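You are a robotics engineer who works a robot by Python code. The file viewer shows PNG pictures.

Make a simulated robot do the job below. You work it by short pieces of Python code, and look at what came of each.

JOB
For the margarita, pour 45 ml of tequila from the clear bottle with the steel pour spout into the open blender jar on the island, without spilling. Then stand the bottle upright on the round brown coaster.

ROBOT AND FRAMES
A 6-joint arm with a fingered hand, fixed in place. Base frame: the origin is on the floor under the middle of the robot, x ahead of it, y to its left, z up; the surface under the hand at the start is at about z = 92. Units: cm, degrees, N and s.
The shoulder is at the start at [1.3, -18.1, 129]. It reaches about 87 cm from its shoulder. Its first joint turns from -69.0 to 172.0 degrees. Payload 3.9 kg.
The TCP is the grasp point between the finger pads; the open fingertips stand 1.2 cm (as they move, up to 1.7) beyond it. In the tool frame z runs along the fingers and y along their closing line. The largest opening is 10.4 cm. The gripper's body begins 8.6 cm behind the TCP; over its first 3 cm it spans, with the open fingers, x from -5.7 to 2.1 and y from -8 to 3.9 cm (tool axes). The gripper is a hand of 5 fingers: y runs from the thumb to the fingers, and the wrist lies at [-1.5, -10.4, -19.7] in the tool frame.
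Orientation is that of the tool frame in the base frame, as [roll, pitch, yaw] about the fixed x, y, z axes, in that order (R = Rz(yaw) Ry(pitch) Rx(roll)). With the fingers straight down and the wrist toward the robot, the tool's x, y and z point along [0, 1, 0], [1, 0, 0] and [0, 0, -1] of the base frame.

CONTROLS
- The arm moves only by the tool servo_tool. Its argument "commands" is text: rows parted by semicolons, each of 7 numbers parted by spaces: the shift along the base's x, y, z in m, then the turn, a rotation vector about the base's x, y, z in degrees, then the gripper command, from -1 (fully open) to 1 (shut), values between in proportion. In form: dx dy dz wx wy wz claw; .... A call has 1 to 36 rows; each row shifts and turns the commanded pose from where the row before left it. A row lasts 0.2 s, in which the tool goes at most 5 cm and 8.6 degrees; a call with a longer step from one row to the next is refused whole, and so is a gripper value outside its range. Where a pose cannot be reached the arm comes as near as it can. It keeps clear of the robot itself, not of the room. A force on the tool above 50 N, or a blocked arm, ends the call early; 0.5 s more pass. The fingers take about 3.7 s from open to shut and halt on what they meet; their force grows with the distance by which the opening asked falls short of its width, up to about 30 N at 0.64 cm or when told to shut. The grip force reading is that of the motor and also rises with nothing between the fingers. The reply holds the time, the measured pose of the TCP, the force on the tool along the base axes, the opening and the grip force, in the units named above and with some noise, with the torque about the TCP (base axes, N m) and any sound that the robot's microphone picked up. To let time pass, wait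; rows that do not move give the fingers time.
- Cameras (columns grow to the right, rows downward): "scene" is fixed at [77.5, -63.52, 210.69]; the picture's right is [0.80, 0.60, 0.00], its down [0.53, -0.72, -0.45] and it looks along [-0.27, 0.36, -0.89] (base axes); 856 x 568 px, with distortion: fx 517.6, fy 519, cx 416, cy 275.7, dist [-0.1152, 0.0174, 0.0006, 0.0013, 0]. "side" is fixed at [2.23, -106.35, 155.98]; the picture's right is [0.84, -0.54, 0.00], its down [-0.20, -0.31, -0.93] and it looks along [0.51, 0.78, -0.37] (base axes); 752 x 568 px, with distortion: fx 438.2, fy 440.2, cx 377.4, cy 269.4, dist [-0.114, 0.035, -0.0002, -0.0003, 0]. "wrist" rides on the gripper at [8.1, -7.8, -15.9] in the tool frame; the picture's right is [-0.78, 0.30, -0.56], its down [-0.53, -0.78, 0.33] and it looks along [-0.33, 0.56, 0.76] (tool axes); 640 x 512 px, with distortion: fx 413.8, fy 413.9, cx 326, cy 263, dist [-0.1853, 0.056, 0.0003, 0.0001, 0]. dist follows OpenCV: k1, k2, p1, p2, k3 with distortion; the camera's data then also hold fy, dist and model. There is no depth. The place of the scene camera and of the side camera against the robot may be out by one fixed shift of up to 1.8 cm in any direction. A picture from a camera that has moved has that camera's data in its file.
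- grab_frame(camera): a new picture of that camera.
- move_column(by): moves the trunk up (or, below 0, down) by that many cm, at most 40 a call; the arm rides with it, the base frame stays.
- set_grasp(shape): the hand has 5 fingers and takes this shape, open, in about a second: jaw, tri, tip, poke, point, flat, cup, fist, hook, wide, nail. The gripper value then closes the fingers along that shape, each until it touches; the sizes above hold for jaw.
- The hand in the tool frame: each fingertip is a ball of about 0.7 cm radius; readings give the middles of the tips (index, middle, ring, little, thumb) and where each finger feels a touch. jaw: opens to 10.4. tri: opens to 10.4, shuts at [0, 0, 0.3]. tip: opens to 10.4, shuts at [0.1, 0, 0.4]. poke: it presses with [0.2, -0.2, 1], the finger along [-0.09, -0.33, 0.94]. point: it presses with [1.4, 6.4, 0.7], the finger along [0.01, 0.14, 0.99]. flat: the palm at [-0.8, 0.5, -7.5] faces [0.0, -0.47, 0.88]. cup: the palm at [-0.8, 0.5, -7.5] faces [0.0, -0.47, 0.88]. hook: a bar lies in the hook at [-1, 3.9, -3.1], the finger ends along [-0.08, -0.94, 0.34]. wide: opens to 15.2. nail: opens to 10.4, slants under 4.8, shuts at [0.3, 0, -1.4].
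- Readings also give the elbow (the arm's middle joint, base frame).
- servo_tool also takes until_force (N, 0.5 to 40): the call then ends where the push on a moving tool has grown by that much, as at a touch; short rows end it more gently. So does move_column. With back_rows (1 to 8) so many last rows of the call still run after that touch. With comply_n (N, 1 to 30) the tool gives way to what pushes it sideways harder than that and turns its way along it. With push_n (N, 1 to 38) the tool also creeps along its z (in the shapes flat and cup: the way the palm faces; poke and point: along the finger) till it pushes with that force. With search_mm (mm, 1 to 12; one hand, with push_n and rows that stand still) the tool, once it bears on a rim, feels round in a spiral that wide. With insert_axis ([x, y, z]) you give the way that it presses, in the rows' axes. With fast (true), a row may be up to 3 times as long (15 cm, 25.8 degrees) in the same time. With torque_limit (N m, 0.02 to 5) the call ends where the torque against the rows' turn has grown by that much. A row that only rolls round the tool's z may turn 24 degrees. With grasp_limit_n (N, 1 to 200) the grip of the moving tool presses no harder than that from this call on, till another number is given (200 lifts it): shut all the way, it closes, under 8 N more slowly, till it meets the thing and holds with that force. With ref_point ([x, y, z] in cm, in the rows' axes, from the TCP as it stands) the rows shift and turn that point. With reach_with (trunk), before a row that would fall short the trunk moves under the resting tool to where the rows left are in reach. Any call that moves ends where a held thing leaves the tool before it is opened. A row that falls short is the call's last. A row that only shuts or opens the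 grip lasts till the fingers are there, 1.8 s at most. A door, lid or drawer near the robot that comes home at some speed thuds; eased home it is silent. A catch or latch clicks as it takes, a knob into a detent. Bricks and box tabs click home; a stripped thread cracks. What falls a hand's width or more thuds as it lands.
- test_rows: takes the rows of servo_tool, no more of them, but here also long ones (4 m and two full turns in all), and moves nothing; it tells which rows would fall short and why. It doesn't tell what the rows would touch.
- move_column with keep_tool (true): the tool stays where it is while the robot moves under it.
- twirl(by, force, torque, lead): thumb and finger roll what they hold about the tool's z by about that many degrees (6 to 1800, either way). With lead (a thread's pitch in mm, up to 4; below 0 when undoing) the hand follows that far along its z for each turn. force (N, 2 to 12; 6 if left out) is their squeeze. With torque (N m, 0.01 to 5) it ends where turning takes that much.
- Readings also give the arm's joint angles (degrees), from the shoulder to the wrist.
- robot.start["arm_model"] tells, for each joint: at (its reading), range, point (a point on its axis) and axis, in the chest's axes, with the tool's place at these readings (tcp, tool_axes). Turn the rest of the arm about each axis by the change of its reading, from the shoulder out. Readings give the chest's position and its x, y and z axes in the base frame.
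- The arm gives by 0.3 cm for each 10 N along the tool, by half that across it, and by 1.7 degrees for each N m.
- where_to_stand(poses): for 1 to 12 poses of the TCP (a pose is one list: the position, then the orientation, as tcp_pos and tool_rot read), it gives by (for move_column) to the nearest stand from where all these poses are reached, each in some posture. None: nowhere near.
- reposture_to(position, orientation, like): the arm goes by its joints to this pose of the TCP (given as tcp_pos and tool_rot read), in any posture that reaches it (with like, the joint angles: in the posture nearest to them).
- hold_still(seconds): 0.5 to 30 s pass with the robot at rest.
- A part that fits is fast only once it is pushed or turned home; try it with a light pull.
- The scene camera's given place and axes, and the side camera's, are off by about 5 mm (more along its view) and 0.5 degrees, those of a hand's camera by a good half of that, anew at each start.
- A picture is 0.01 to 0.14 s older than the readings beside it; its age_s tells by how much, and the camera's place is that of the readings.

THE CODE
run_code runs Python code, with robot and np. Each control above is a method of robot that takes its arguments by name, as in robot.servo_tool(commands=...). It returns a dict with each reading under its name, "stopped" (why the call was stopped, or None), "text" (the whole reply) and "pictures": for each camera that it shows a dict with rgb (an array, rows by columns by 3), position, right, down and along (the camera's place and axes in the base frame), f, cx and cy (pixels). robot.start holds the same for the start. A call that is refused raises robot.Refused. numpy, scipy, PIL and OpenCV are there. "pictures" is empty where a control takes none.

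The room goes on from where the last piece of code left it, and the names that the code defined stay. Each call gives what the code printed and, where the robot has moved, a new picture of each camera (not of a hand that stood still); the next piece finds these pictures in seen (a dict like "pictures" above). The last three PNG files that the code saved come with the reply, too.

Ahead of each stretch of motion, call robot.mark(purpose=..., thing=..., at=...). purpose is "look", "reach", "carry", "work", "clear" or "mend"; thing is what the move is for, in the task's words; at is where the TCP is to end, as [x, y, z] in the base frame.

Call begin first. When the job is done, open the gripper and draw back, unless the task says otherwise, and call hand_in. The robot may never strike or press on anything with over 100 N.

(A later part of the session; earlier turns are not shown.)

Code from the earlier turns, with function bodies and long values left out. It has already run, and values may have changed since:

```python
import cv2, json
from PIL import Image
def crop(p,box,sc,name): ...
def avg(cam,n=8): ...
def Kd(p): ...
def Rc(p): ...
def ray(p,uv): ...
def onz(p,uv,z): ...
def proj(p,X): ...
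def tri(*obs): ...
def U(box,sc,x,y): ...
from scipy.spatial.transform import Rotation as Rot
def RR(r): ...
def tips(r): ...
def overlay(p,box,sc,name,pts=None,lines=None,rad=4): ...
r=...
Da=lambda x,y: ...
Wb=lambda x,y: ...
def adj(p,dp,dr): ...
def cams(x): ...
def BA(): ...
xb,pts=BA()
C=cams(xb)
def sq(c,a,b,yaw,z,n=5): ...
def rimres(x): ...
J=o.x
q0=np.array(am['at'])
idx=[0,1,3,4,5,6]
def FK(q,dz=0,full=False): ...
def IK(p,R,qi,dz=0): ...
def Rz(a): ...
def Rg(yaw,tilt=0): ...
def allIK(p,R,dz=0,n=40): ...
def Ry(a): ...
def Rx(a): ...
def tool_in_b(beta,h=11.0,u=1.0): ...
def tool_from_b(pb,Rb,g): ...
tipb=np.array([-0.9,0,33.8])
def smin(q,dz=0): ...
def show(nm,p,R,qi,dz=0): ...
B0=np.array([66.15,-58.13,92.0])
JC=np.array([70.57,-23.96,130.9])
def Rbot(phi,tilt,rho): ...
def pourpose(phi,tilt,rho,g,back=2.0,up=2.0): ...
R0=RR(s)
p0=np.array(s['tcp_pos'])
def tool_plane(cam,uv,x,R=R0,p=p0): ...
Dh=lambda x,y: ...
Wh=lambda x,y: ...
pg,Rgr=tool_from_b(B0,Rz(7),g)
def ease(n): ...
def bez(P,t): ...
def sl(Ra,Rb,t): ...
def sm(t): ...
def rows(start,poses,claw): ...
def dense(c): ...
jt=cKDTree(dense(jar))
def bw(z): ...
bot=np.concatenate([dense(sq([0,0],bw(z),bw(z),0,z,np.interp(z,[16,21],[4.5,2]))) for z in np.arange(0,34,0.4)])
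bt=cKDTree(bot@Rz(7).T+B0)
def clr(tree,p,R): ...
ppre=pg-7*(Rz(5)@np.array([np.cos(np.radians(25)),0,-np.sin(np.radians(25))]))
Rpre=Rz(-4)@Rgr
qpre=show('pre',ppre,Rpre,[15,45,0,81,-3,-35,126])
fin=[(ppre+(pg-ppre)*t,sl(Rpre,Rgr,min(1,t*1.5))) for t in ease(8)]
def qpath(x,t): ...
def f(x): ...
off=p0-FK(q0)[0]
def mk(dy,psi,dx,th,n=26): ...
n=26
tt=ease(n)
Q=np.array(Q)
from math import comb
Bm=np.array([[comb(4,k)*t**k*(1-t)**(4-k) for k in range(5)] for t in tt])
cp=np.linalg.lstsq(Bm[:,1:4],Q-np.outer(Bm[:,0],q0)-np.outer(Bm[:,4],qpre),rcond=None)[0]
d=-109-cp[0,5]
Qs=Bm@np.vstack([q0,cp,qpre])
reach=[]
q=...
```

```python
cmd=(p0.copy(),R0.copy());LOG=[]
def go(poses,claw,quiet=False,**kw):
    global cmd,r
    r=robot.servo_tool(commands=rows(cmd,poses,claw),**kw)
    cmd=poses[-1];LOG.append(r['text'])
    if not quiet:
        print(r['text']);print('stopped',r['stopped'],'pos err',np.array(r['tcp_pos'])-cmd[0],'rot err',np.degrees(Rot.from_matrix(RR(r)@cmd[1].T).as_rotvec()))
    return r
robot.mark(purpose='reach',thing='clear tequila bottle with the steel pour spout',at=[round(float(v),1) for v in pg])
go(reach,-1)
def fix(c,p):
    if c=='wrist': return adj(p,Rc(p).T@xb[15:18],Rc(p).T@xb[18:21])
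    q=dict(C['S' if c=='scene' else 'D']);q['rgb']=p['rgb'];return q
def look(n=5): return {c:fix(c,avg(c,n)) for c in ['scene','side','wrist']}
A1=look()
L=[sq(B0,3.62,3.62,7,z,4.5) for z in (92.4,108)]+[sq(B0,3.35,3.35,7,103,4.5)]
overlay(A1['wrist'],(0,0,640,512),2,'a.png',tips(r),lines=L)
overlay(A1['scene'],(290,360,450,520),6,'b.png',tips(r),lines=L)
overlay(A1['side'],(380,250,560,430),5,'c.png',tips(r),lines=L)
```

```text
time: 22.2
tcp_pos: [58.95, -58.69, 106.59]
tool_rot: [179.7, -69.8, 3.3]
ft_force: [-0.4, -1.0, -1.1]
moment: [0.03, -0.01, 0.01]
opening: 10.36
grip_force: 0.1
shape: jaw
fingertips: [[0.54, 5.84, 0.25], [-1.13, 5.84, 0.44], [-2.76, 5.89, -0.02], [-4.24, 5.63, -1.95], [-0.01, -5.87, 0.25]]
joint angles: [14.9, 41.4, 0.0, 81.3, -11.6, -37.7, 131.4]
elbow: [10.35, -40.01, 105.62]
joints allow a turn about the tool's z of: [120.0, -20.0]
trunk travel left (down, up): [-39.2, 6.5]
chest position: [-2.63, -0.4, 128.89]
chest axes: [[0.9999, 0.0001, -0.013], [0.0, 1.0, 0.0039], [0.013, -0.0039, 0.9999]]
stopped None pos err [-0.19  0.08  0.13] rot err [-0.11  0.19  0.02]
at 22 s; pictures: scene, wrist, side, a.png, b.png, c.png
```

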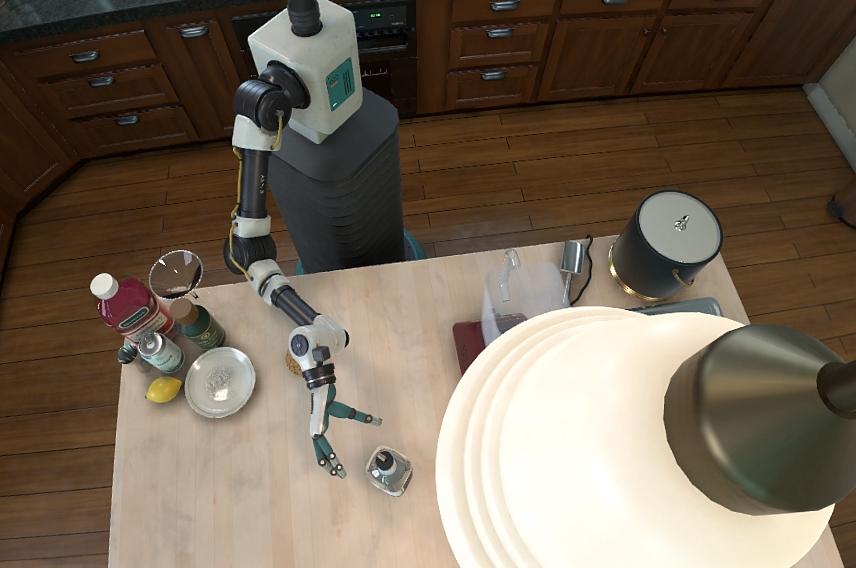

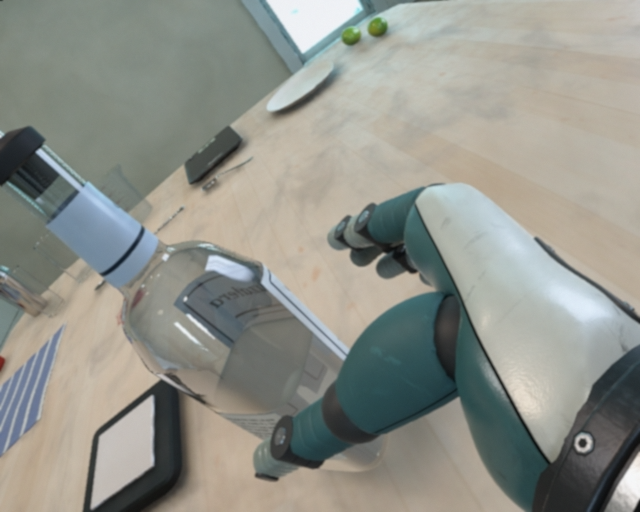

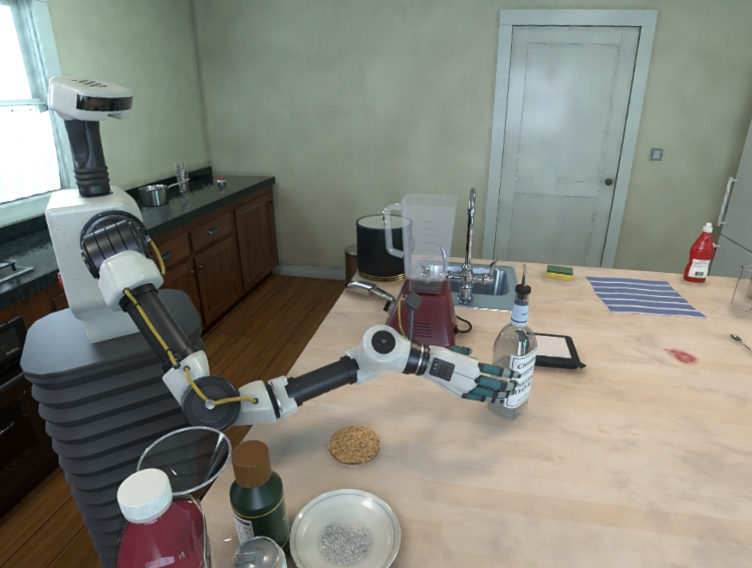

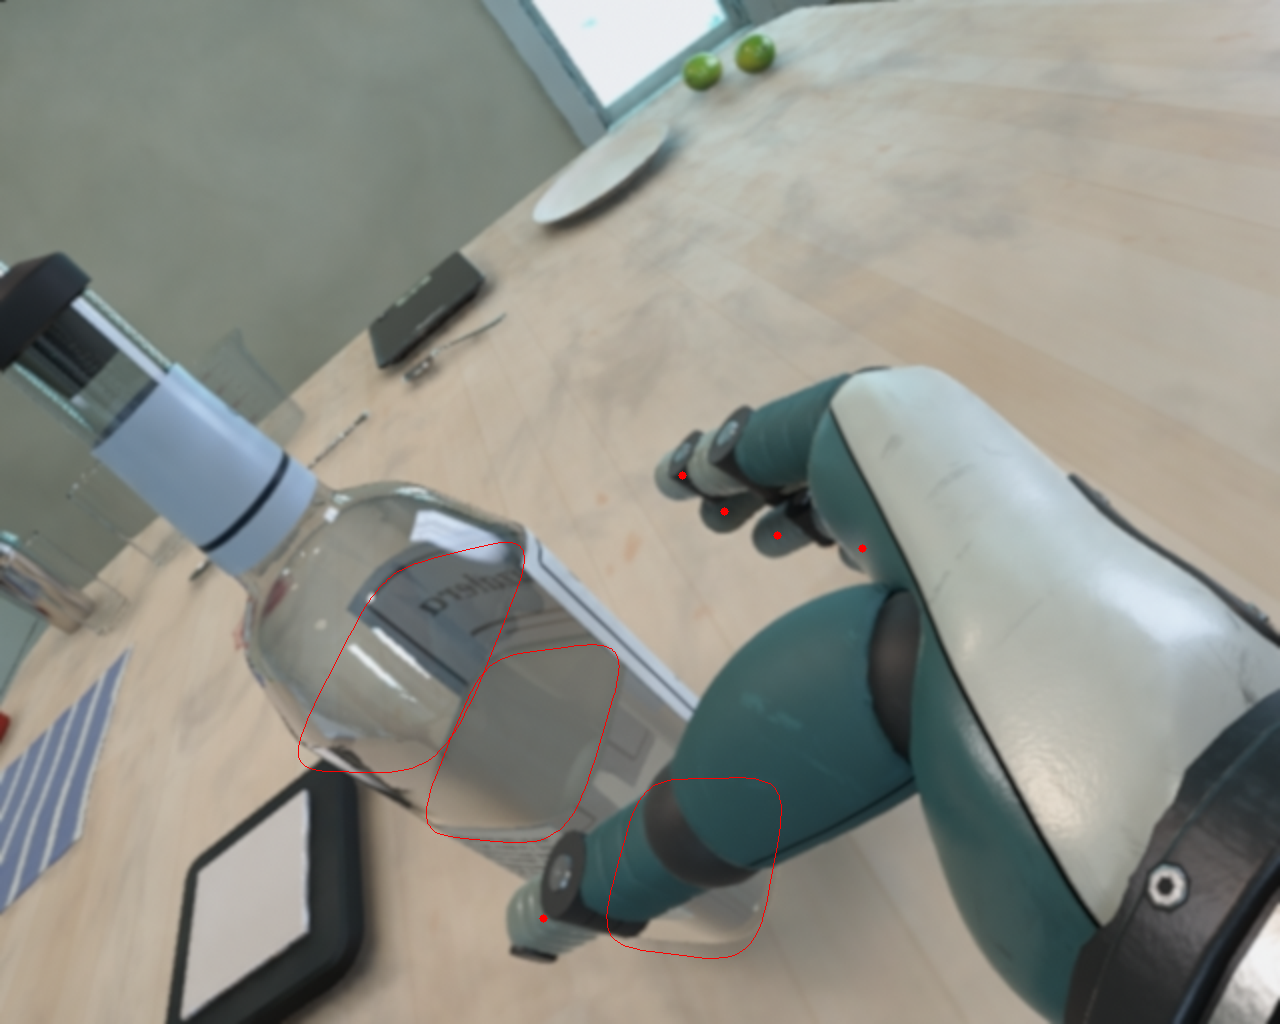

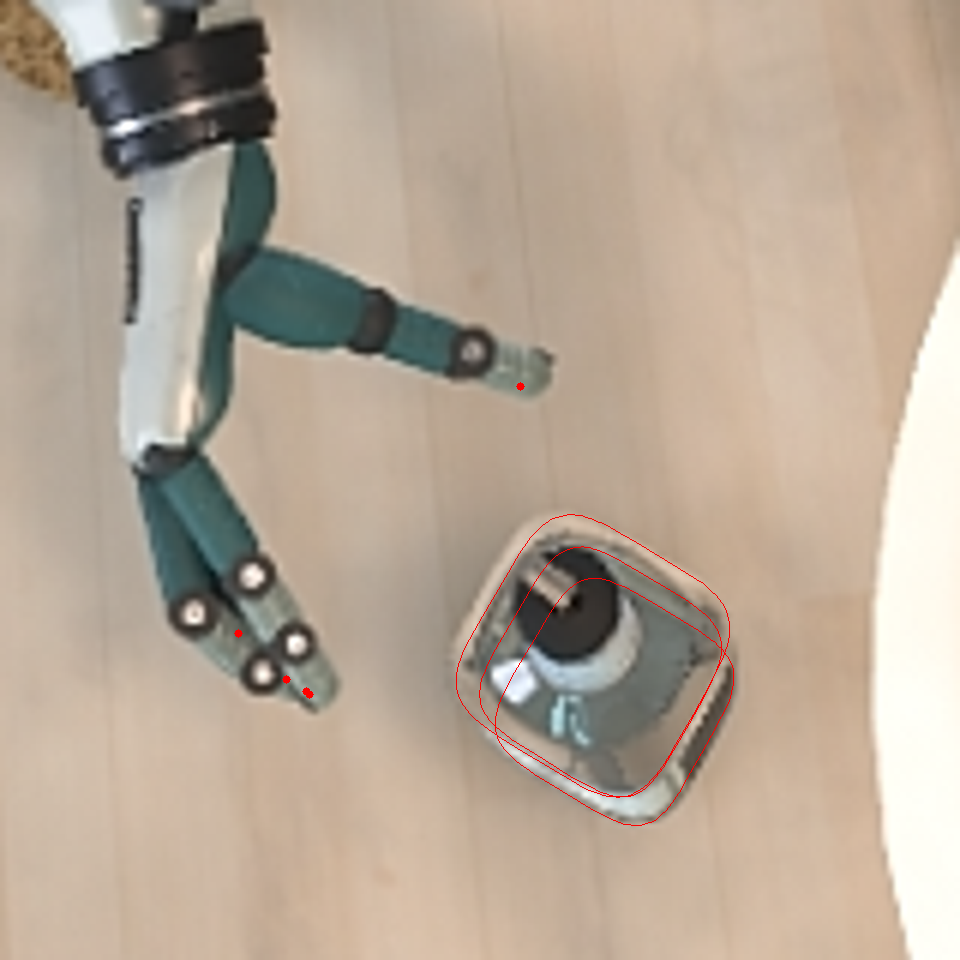

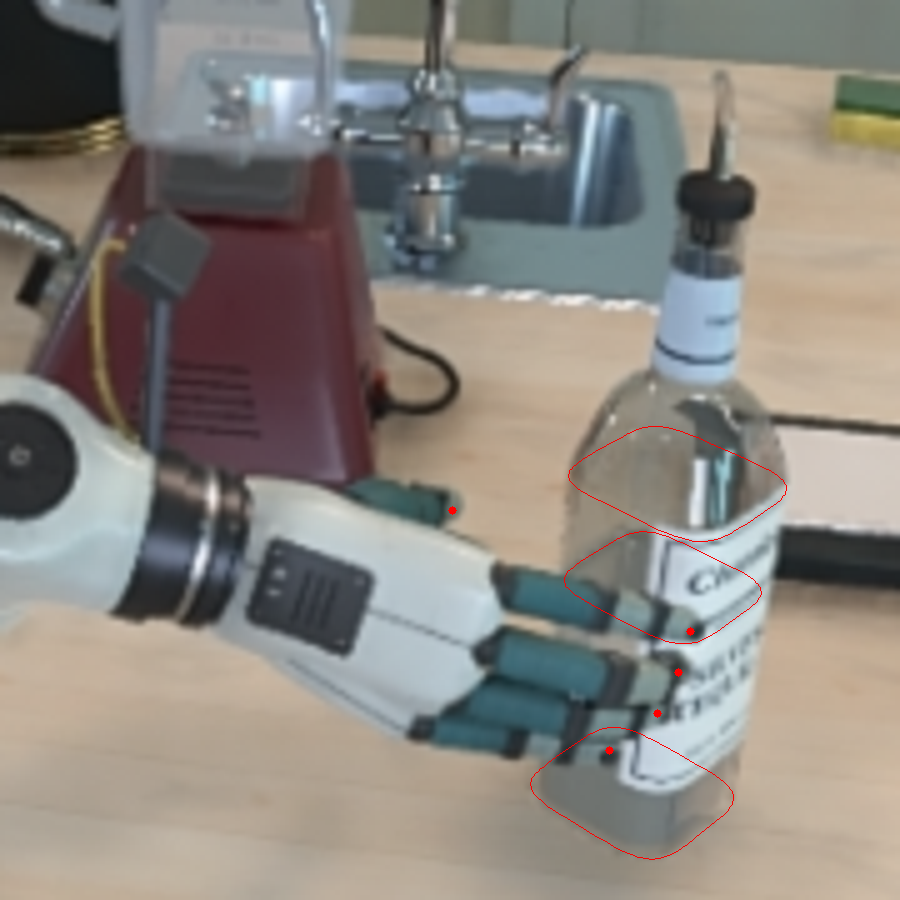

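```python
B0=np.array([66.05,-58.38,92.0]);g=tool_in_b(20,h=11.7,u=-0.4)
pg,Rgr=tool_from_b(B0,Rz(7),g)
c0=cmd
fin=[(c0[0]+(pg+[0.1,-0.05,-0.05]-c0[0])*t,sl(c0[1],Rgr,min(1,t*1.5))) for t in ease(9)]
go(fin,-1)
if r['stopped'] is None and np.linalg.norm(r['ft_force'])<4:
    go([cmd]*3,1)
A2=look()
L=[sq(B0,3.62,3.62,7,z,4.5) for z in (92.4,108)]+[sq(B0,3.35,3.35,7,103,4.5)]
overlay(A2['wrist'],(0,0,640,512),2,'a.png',tips(r),lines=L)
overlay(A2['scene'],(320,390,440,510),8,'b.png',tips(r))
overlay(A2['side'],(410,250,560,430),5,'c.png',tips(r))
```

```text
time: 24.3
tcp_pos: [65.44, -58.26, 103.62]
tool_rot: [-179.8, -69.9, 6.5]
ft_force: [-0.2, 0.9, 0.2]
moment: [-0.01, 0.02, 0.03]
opening: 10.36
grip_force: 0.0
shape: jaw
fingertips: [[0.54, 5.84, 0.25], [-1.13, 5.84, 0.44], [-2.76, 5.89, -0.02], [-4.24, 5.63, -1.95], [-0.01, -5.87, 0.25]]
joint angles: [30.6, 32.2, 0.0, 60.1, -11.8, -25.7, 118.7]
elbow: [18.01, -35.75, 106.42]
joints allow a turn about the tool's z of: [90.0, -10.0]
trunk travel left (down, up): [-39.2, 6.5]
chest position: [-2.53, -0.52, 128.86]
chest axes: [[0.9999, 0.0, -0.0136], [0.0, 1.0, 0.0037], [0.0136, -0.0037, 0.9999]]
stopped None pos err [-0.31  0.22 -0.03] rot err [ 0.06  0.11 -0.31]
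time: 26.6
tcp_pos: [65.44, -58.24, 103.61]
tool_rot: [179.9, -69.6, 7.1]
ft_force: [-0.5, 1.3, -0.7]
mean force: [0.01, -0.15, 0.26]
moment: [-0.08, 0.03, 0.01]
opening: 5.81
grip_force: 30.3
shape: jaw
fingertips: [[0.63, 4.1, 0.33], [-1.06, 4.18, 0.4], [-2.72, 4.17, 0.09], [-4.32, 3.88, -1.25], [0.03, -3.85, 0.3]]
touch: [[0.59, 3.73, 0.43], [-1.1, 3.8, 0.38], [-2.67, 3.68, 0.22], -, [0.03, -3.38, 0.38]]
joint angles: [30.7, 32.3, 0.0, 59.9, -11.6, -25.4, 118.2]
elbow: [18.01, -35.75, 106.42]
joints allow a turn about the tool's z of: [90.0, -10.0]
trunk travel left (down, up): [-39.2, 6.5]
chest position: [-2.56, -0.49, 128.86]
chest axes: [[0.9999, 0.0001, -0.0133], [0.0, 1.0, 0.0035], [0.0133, -0.0035, 0.9999]]
stopped None pos err [-0.31  0.24 -0.04] rot err [-0.08  0.39  0.01]
at 27 s; pictures: scene, wrist, side, a.png, b.png, c.png
```

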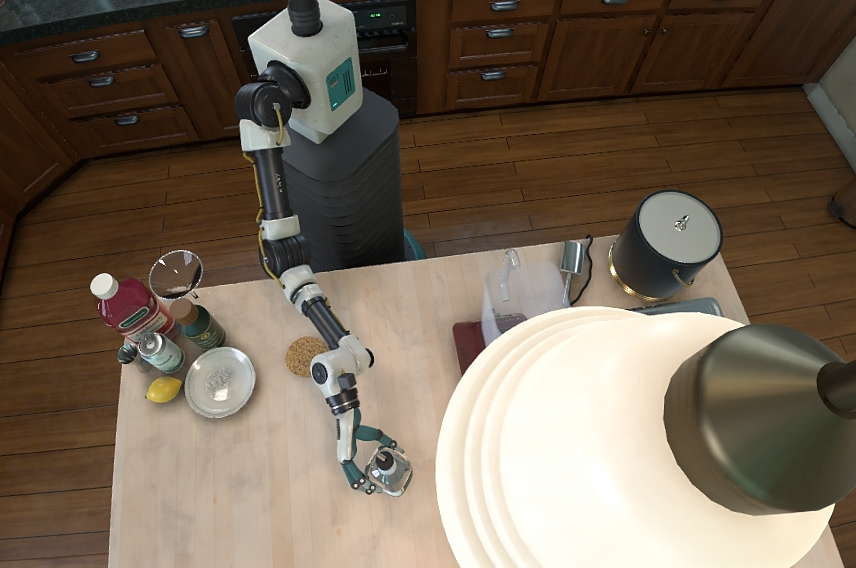

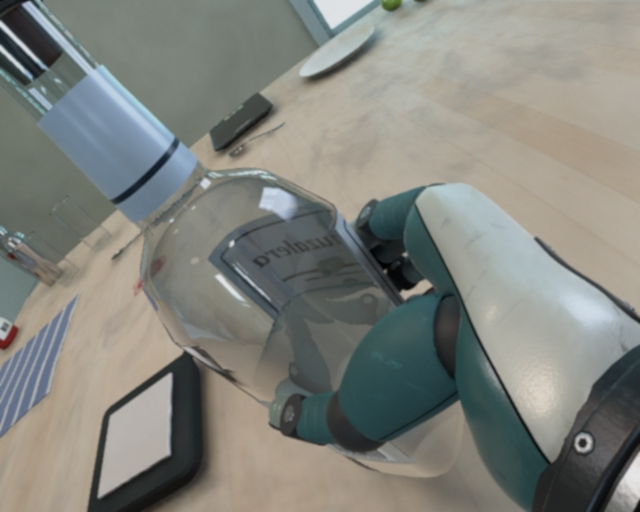

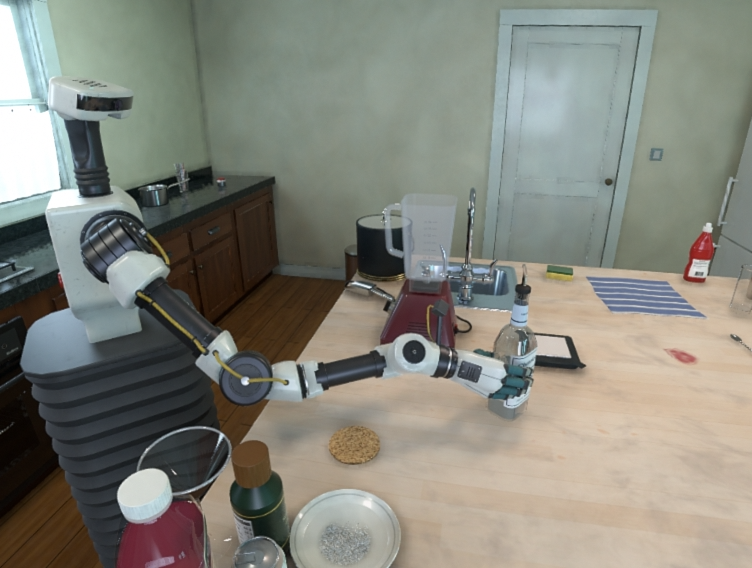

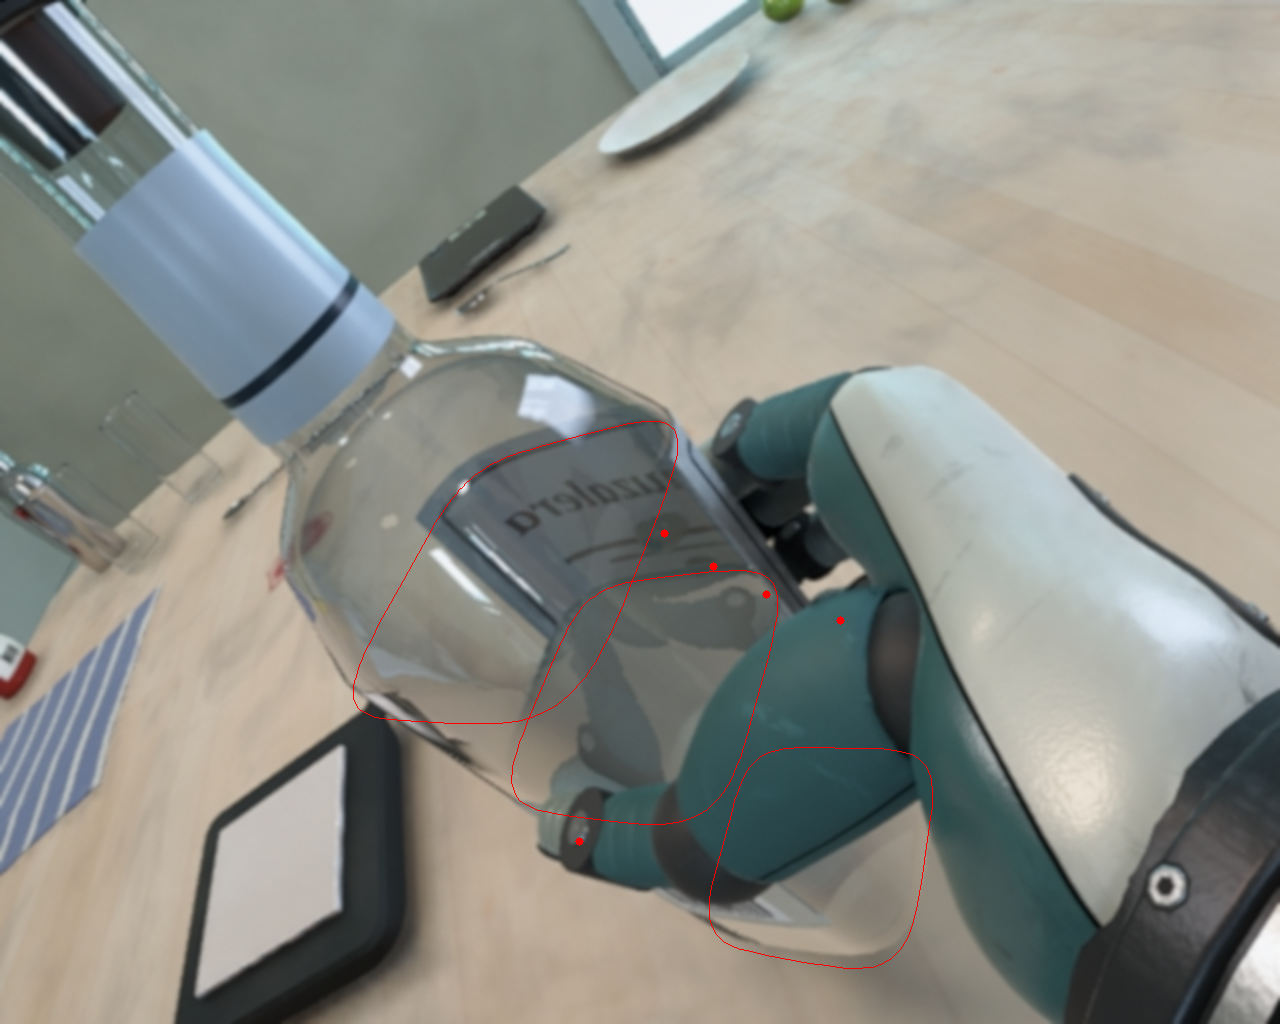

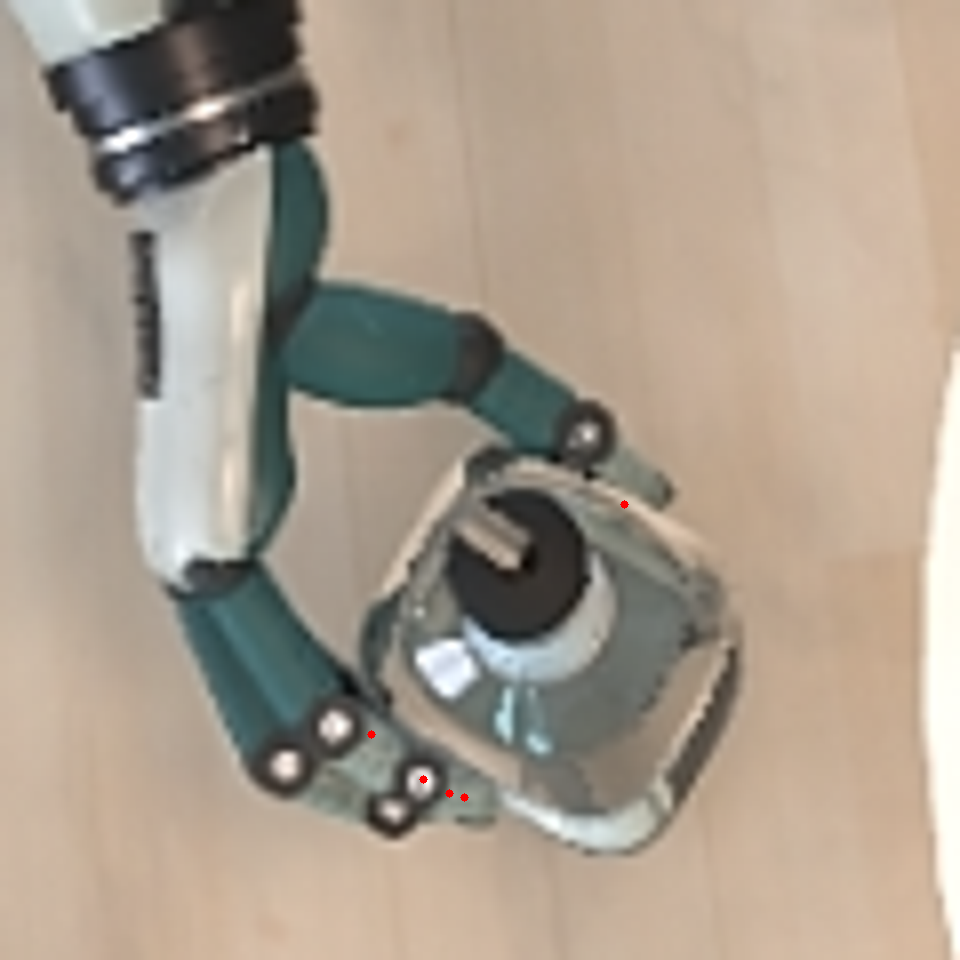

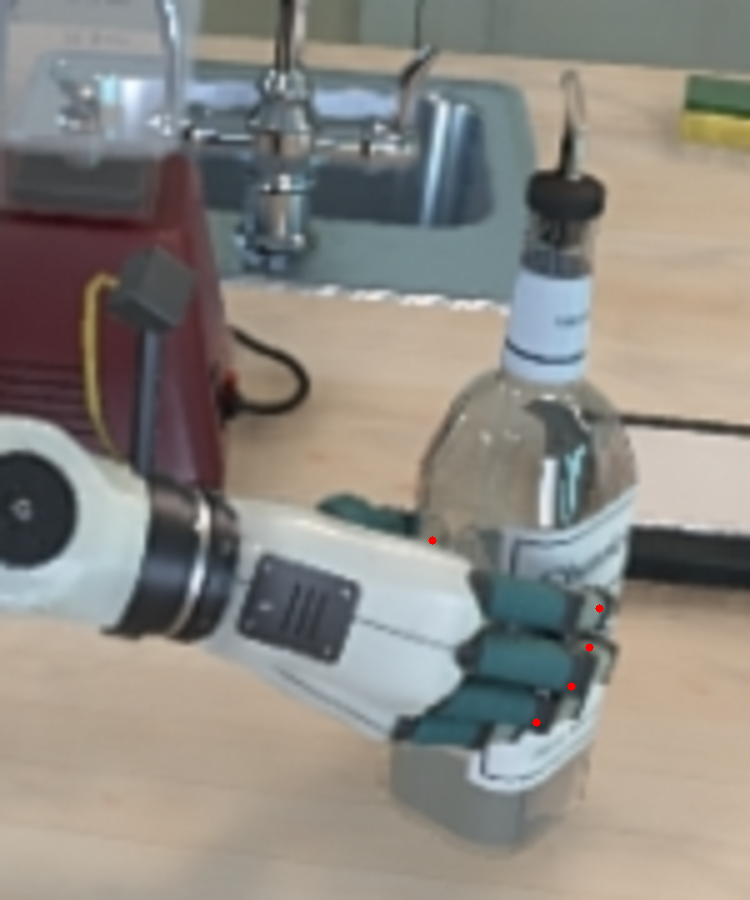

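```python
Rb0=Rz(7);B0=np.array([66.1,-58.33,92.0])
Rm=sl(RR(r),Rgr,0.4)
g=(Rb0.T@(np.array(r['tcp_pos'])-B0),Rb0.T@Rm);print(g[0])
cmd=(np.array(r['tcp_pos']),Rm)
def b_from_tool(p,R): Rb=R@g[1].T;return p-Rb@g[0],Rb
PHI,RHO=68,8
TIPXY=np.array([70.5,-25.8])
def tipz(t): return JC[2]+np.interp(t,[70,80,90,100,110,120],[5.0,4.0,3.0,2.0,1.0,0.0])
def pp(t):
    Rb=Rbot(PHI,t,RHO);return tool_from_b(np.r_[TIPXY,tipz(t)]-Rb@tipb,Rb,g)
def bclr(p,R):
    pb,Rb=b_from_tool(p,R);return jt.query(bot[::3]@Rb.T+pb)[0].min()
T0=72
pe,Re=pp(T0)
carry=[]
for t in ease(26):
    p=bez([cmd[0],cmd[0]+[0,0,14],pe+[-1,-8,1],pe],t)
    k=np.clip((t-0.12)/0.88,0,1)**1.4;ky=sm((t-0.03)/0.8)
    Rb=Rz(7+(PHI-90-7)*ky)@Rx(-T0*k)@Rz(RHO*ky)
    carry.append((p,Rb@g[1]))
q=np.array(r['joint angles'])
for i,(p,R) in enumerate(carry+[pp(t) for t in (80,90,100,110,120)]):
    pb,Rb=b_from_tool(p,R)
    if i%2 or i>25: q=show('%s tip %s b%.1f h%.1f'%(p.round(),(pb+Rb@tipb).round(),bclr(p,R),clr(jt,p,R)),p,R,q)
print(robot.test_rows(commands=rows(cmd,carry+[pp(t) for t in range(78,121,6)],1))['text'])
```

```text
[-0.64  0.17 11.61]
[ 65. -58. 104.] tip [ 65. -58. 126.] b24.8 h23.1 [ 31.  33.  60. -10. -26. 117.] e0.00 s-0.21 el [ 18. -36. 106.] wr [ 45. -50. 110.]
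[ 65. -58. 106.] tip [ 65. -58. 128.] b24.6 h22.7 [ 31.  33.  63.  -8. -29. 115.] e0.00 s-0.24 el [ 18. -36. 107.] wr [ 45. -50. 111.]
[ 65. -58. 109.] tip [ 65. -58. 131.] b24.1 h22.2 [ 32.  34.  67.  -6. -34. 114.] e0.00 s-0.28 el [ 18. -37. 107.] wr [ 45. -50. 114.]
[ 65. -58. 112.] tip [ 65. -57. 134.] b23.2 h21.5 [ 33.  34.  72. -10. -39. 114.] e0.00 s-0.31 el [ 18. -37. 107.] wr [ 45. -48. 117.]
[ 65. -57. 116.] tip [ 64. -53. 138.] b21.0 h20.0 [ 34.  33.  75. -18. -44. 114.] e0.00 s-0.32 el [ 19. -36. 107.] wr [ 45. -46. 120.]
[ 64. -56. 120.] tip [ 65. -49. 141.] b18.3 h16.8 [ 36.  30.  78. -29. -49. 112.] e0.00 s-0.33 el [ 20. -35. 107.] wr [ 46. -43. 122.]
[ 63. -54. 123.] tip [ 66. -44. 143.] b15.3 h13.2 [ 39.  27.  79. -40. -52. 107.] e0.00 s-0.33 el [ 22. -33. 107.] wr [ 47. -39. 124.]
[ 63. -52. 126.] tip [ 67. -39. 144.] b12.1 h9.8 [ 40.  24.  80. -51. -53. 101.] e0.00 s-0.32 el [ 23. -31. 107.] wr [ 47. -36. 125.]
[ 63. -50. 128.] tip [ 69. -35. 142.] b8.8 h7.0 [ 40.  21.  81. -59. -51.  95.] e0.00 s-0.31 el [ 23. -30. 107.] wr [ 47. -34. 125.]
[ 63. -48. 128.] tip [ 69. -31. 140.] b5.7 h5.4 [ 39.  20.  82. -65. -48.  91.] e0.00 s-0.29 el [ 23. -30. 106.] wr [ 47. -33. 125.]
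[ 63. -47. 129.] tip [ 70. -28. 138.] b3.2 h4.7 [ 38.  20.  83. -70. -44.  88.] e0.00 s-0.27 el [ 22. -29. 106.] wr [ 47. -32. 124.]
[ 63. -46. 129.] tip [ 70. -26. 136.] b1.6 h4.3 [ 37.  19.  83. -73. -42.  87.] e0.00 s-0.26 el [ 22. -29. 105.] wr [ 47. -31. 123.]
[ 63. -45. 129.] tip [ 70. -26. 136.] b1.0 h4.2 [ 37.  19.  83. -74. -42.  86.] e0.00 s-0.26 el [ 22. -29. 105.] wr [ 47. -31. 123.]
[ 63. -46. 131.] tip [ 70. -26. 135.] b1.2 h5.0 [ 37.  22.  84. -73. -38.  80.] e0.00 s-0.23 el [ 22. -31. 106.] wr [ 46. -32. 124.]
[ 62. -46. 134.] tip [ 70. -26. 134.] b1.2 h5.9 [ 38.  25.  84. -72. -32.  72.] e0.00 s-0.20 el [ 22. -32. 107.] wr [ 46. -34. 126.]
[ 63. -46. 137.] tip [ 70. -26. 133.] b1.2 h6.6 [ 40.  26.  85. -69. -27.  61.] e0.00 s-0.16 el [ 22. -33. 108.] wr [ 45. -35. 128.]
[ 63. -45. 139.] tip [ 70. -26. 132.] b1.1 h7.1 [ 43.  26.  85. -62. -21.  45.] e0.00 s-0.12 el [ 23. -33. 109.] wr [ 45. -35. 130.]
[ 63. -44. 142.] tip [ 70. -26. 131.] b1.1 h7.2 [ 46.  24.  87. -45. -18.  17.] e0.00 s-0.09 el [ 25. -31. 110.] wr [ 45. -35. 132.]
every row is in reach
fingertips at the last pose, as now bent (base frame): [[65.5, -42.1, 145.2], [64.5, -43.1, 146.1], [63.2, -43.9, 147.0], [61.3, -44.1, 147.3], [62.6, -45.6, 138.7]]
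at 27 s; pictures: scene, wrist, side
```

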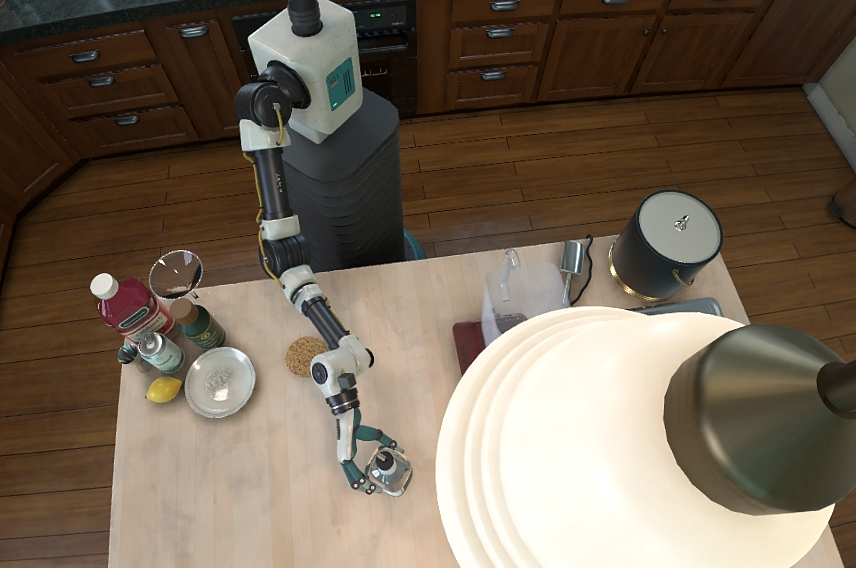

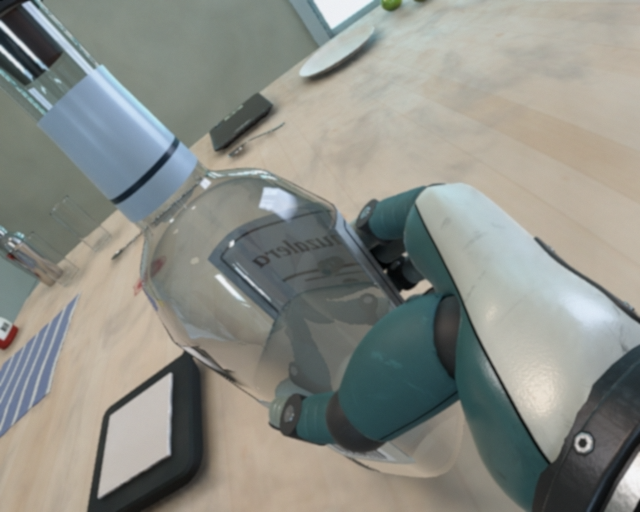

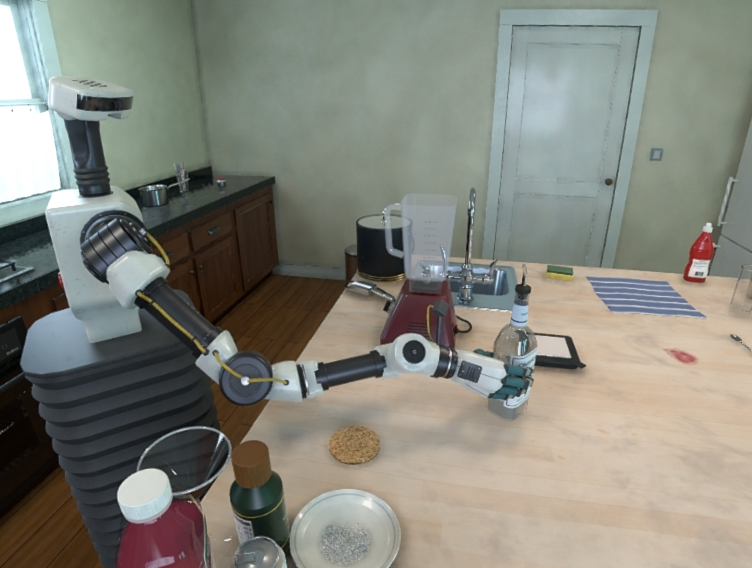

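```python
robot.mark(purpose='carry',thing='tequila bottle to the open blender jar',at=[round(float(v),1) for v in pe+[0,0,1]])
c0=cmd
go([(c0[0]+[0,0,6*t],c0[1]) for t in ease(6)],1)
A3=look(3)
Image.fromarray(np.hstack([A2['wrist']['rgb'],A3['wrist']['rgb']])).save('a.png')
gr=lambda a:cv2.cvtColor(a,cv2.COLOR_RGB2GRAY)
Image.fromarray(np.dstack([gr(A2['wrist']['rgb']),gr(A3['wrist']['rgb']),gr(A3['wrist']['rgb'])])).resize((1280,1024)).save('b.png')
```

```text
time: 28.7
tcp_pos: [65.56, -58.44, 109.74]
tool_rot: [-179.7, -69.5, 6.4]
ft_force: [0.2, -0.1, -9.4]
moment: [0.01, 0.07, 0.0]
opening: 5.76
grip_force: 29.8
shape: jaw
fingertips: [[0.48, 4.14, 0.42], [-1.17, 4.16, 0.37], [-2.72, 4.17, 0.09], [-4.32, 3.88, -1.25], [-0.07, -3.78, 0.36]]
touch: [[0.55, 3.63, 0.47], [-1.16, 3.83, 0.3], [-2.74, 3.81, 0.18], -, [-0.08, -3.48, 0.23]]
joint angles: [32.1, 35.1, 0.0, 69.4, -3.7, -35.8, 111.8]
elbow: [17.97, -37.3, 107.13]
joints allow a turn about the tool's z of: [90.0, -20.0]
trunk travel left (down, up): [-39.2, 6.5]
chest position: [-2.42, -0.6, 128.86]
chest axes: [[0.9999, 0.0001, -0.0148], [0.0, 1.0, 0.0049], [0.0148, -0.0049, 0.9999]]
stopped None pos err [ 0.12 -0.2   0.13] rot err [ 0.09  0.27 -0.32]
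at 29 s; pictures: scene, wrist, side, a.png, b.png
```

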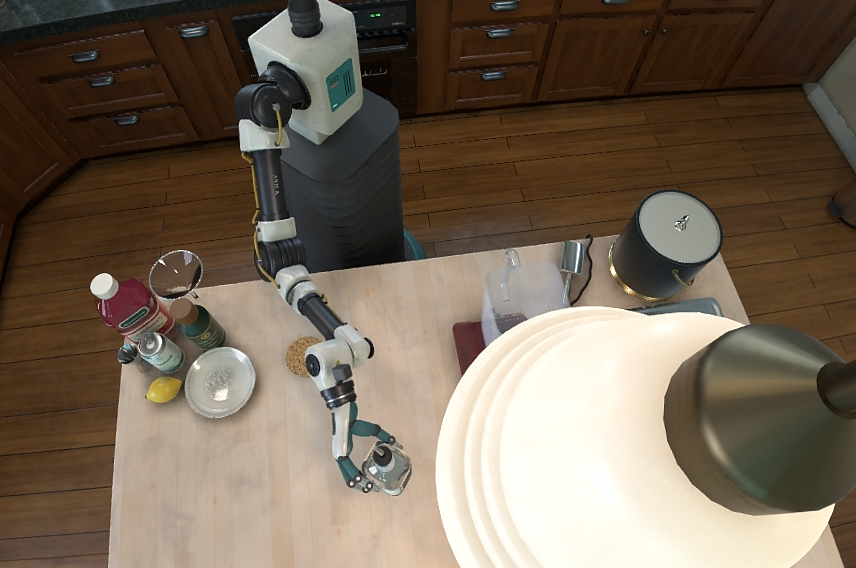

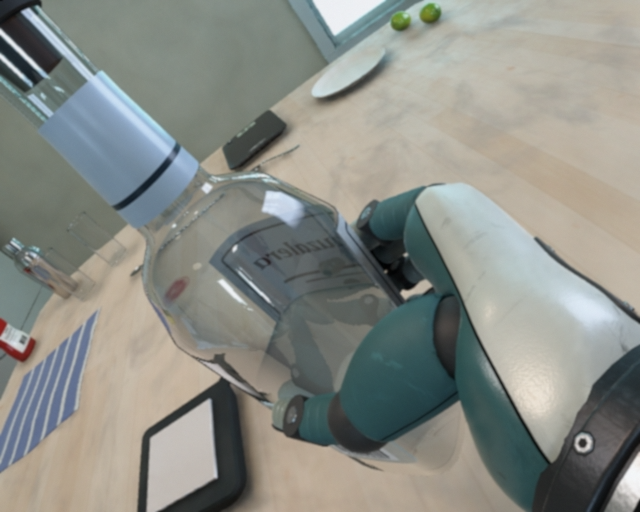

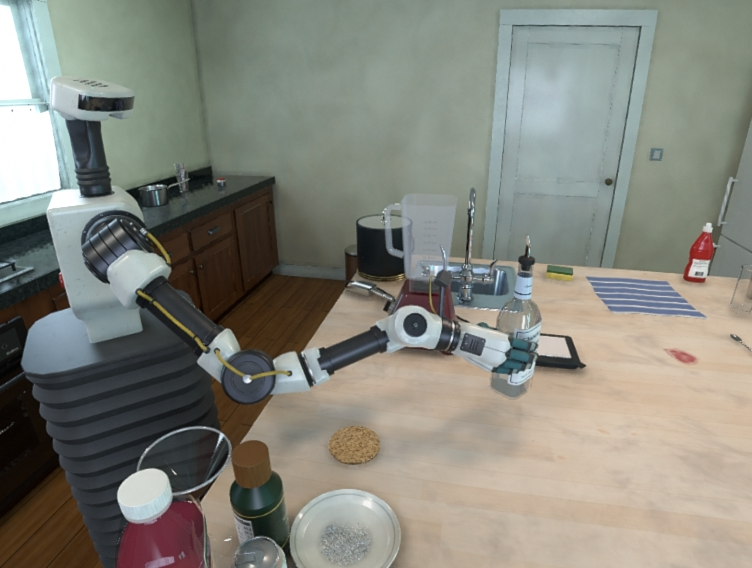

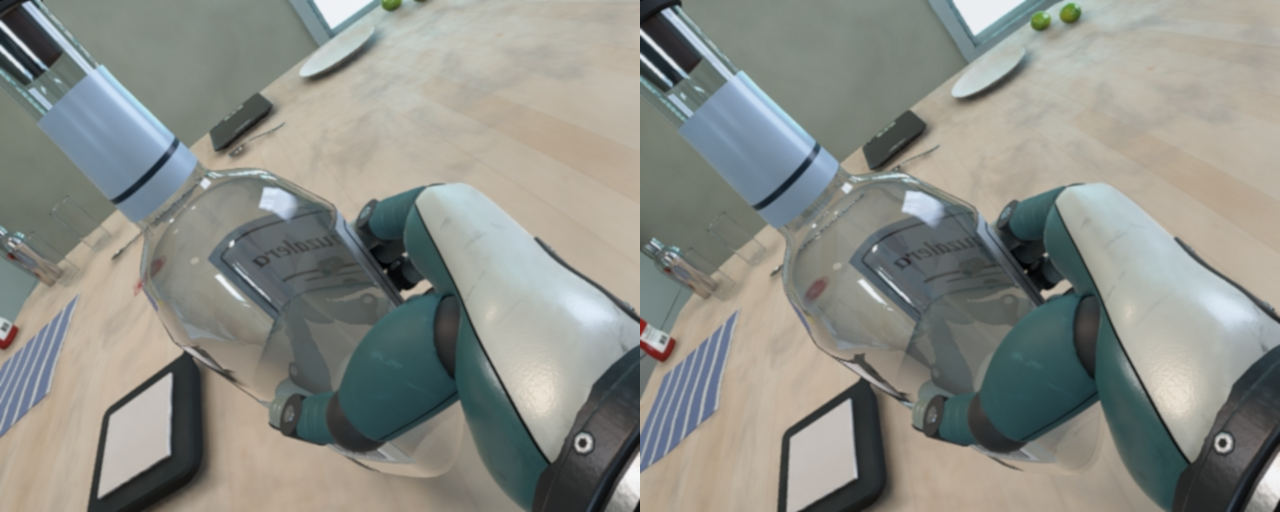

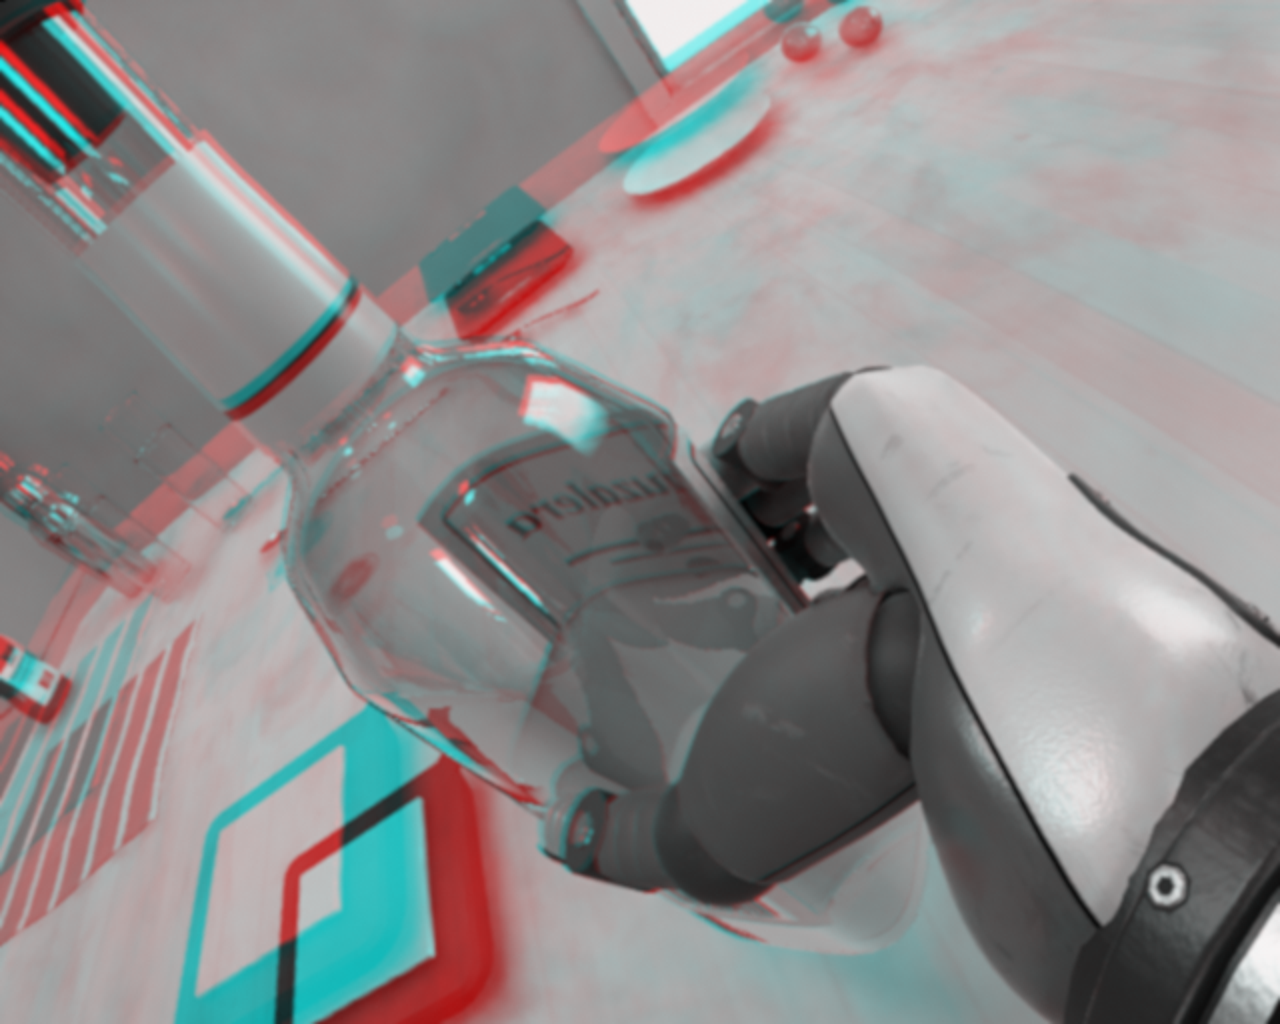

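```python
EX=np.array([0,0,1.3])
carry=[]
for t in ease(26):
    p=bez([cmd[0],cmd[0]+[0,0,10],pe+EX+[-1,-8,1],pe+EX],t)
    k=t**1.25;ky=sm(t/0.85)
    Rb=Rz(7+(PHI-90-7)*ky)@Rx(-T0*k)@Rz(RHO*ky)
    carry.append((p,Rb@g[1]))
print([round(bclr(*x),1) for x in carry[12:]])
go(carry,1)
A4=look(5)
def botlines(r):
    pb,Rb=b_from_tool(np.array(r['tcp_pos']),RR(r))
    L=[sq([0,0],a,a,0,z,n)@Rb.T+pb for a,z,n in [(3.6,0.4,4.5),(3.6,16,4.5),(1.8,21.4,2),(1.65,29.2,2)]]
    return L+[np.array([[0,0,29.2],[0,0,31.3],tipb])@Rb.T+pb]
JL=[sq(J[:2],J[2],J[2],J[3],J[4],J[5])]
overlay(A4['side'],(380,140,540,290),6,'a.png',lines=botlines(r)+JL)
overlay(A4['scene'],(370,250,590,430),5,'b.png',lines=botlines(r)+JL)
Image.fromarray(np.dstack([gr(A2['wrist']['rgb']),gr(A4['wrist']['rgb']),gr(A4['wrist']['rgb'])])).resize((1280,1024)).save('c.png')
```

```text
[np.float64(15.3), np.float64(14.0), np.float64(12.6), np.float64(11.3), np.float64(9.9), np.float64(8.6), np.float64(7.3), np.float64(6.1), np.float64(5.0), np.float64(4.0), np.float64(3.3), np.float64(2.7), np.float64(2.3), np.float64(2.2)]
time: 34.3
tcp_pos: [63.04, -45.41, 129.97]
tool_rot: [103.7, -14.2, 47.4]
ft_force: [-0.7, -0.6, -9.4]
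moment: [0.19, -0.05, -0.01]
opening: 5.69
grip_force: 30.3
shape: jaw
fingertips: [[0.45, 3.91, 0.37], [-1.21, 3.98, 0.41], [-2.74, 3.88, 0.11], [-4.32, 3.88, -1.25], [0.02, -3.97, 0.31]]
touch: [[0.48, 3.5, 0.42], [-1.17, 3.43, 0.35], [-2.71, 3.48, 0.22], -, [0.03, -3.57, 0.32]]
joint angles: [38.1, 18.4, 0.0, 84.4, -72.0, -42.1, 82.2]
elbow: [22.7, -28.76, 105.62]
joints allow a turn about the tool's z of: [130.0, -210.0]
trunk travel left (down, up): [-39.2, 6.5]
chest position: [-2.34, -0.54, 128.84]
chest axes: [[0.9999, 0.0001, -0.015], [0.0, 1.0, 0.0037], [0.015, -0.0037, 0.9999]]
stopped None pos err [ 0.21 -0.02  0.02] rot err [ 0.01 -0.12  0.06]
at 34 s; pictures: scene, wrist, side, a.png, b.png, c.png
```

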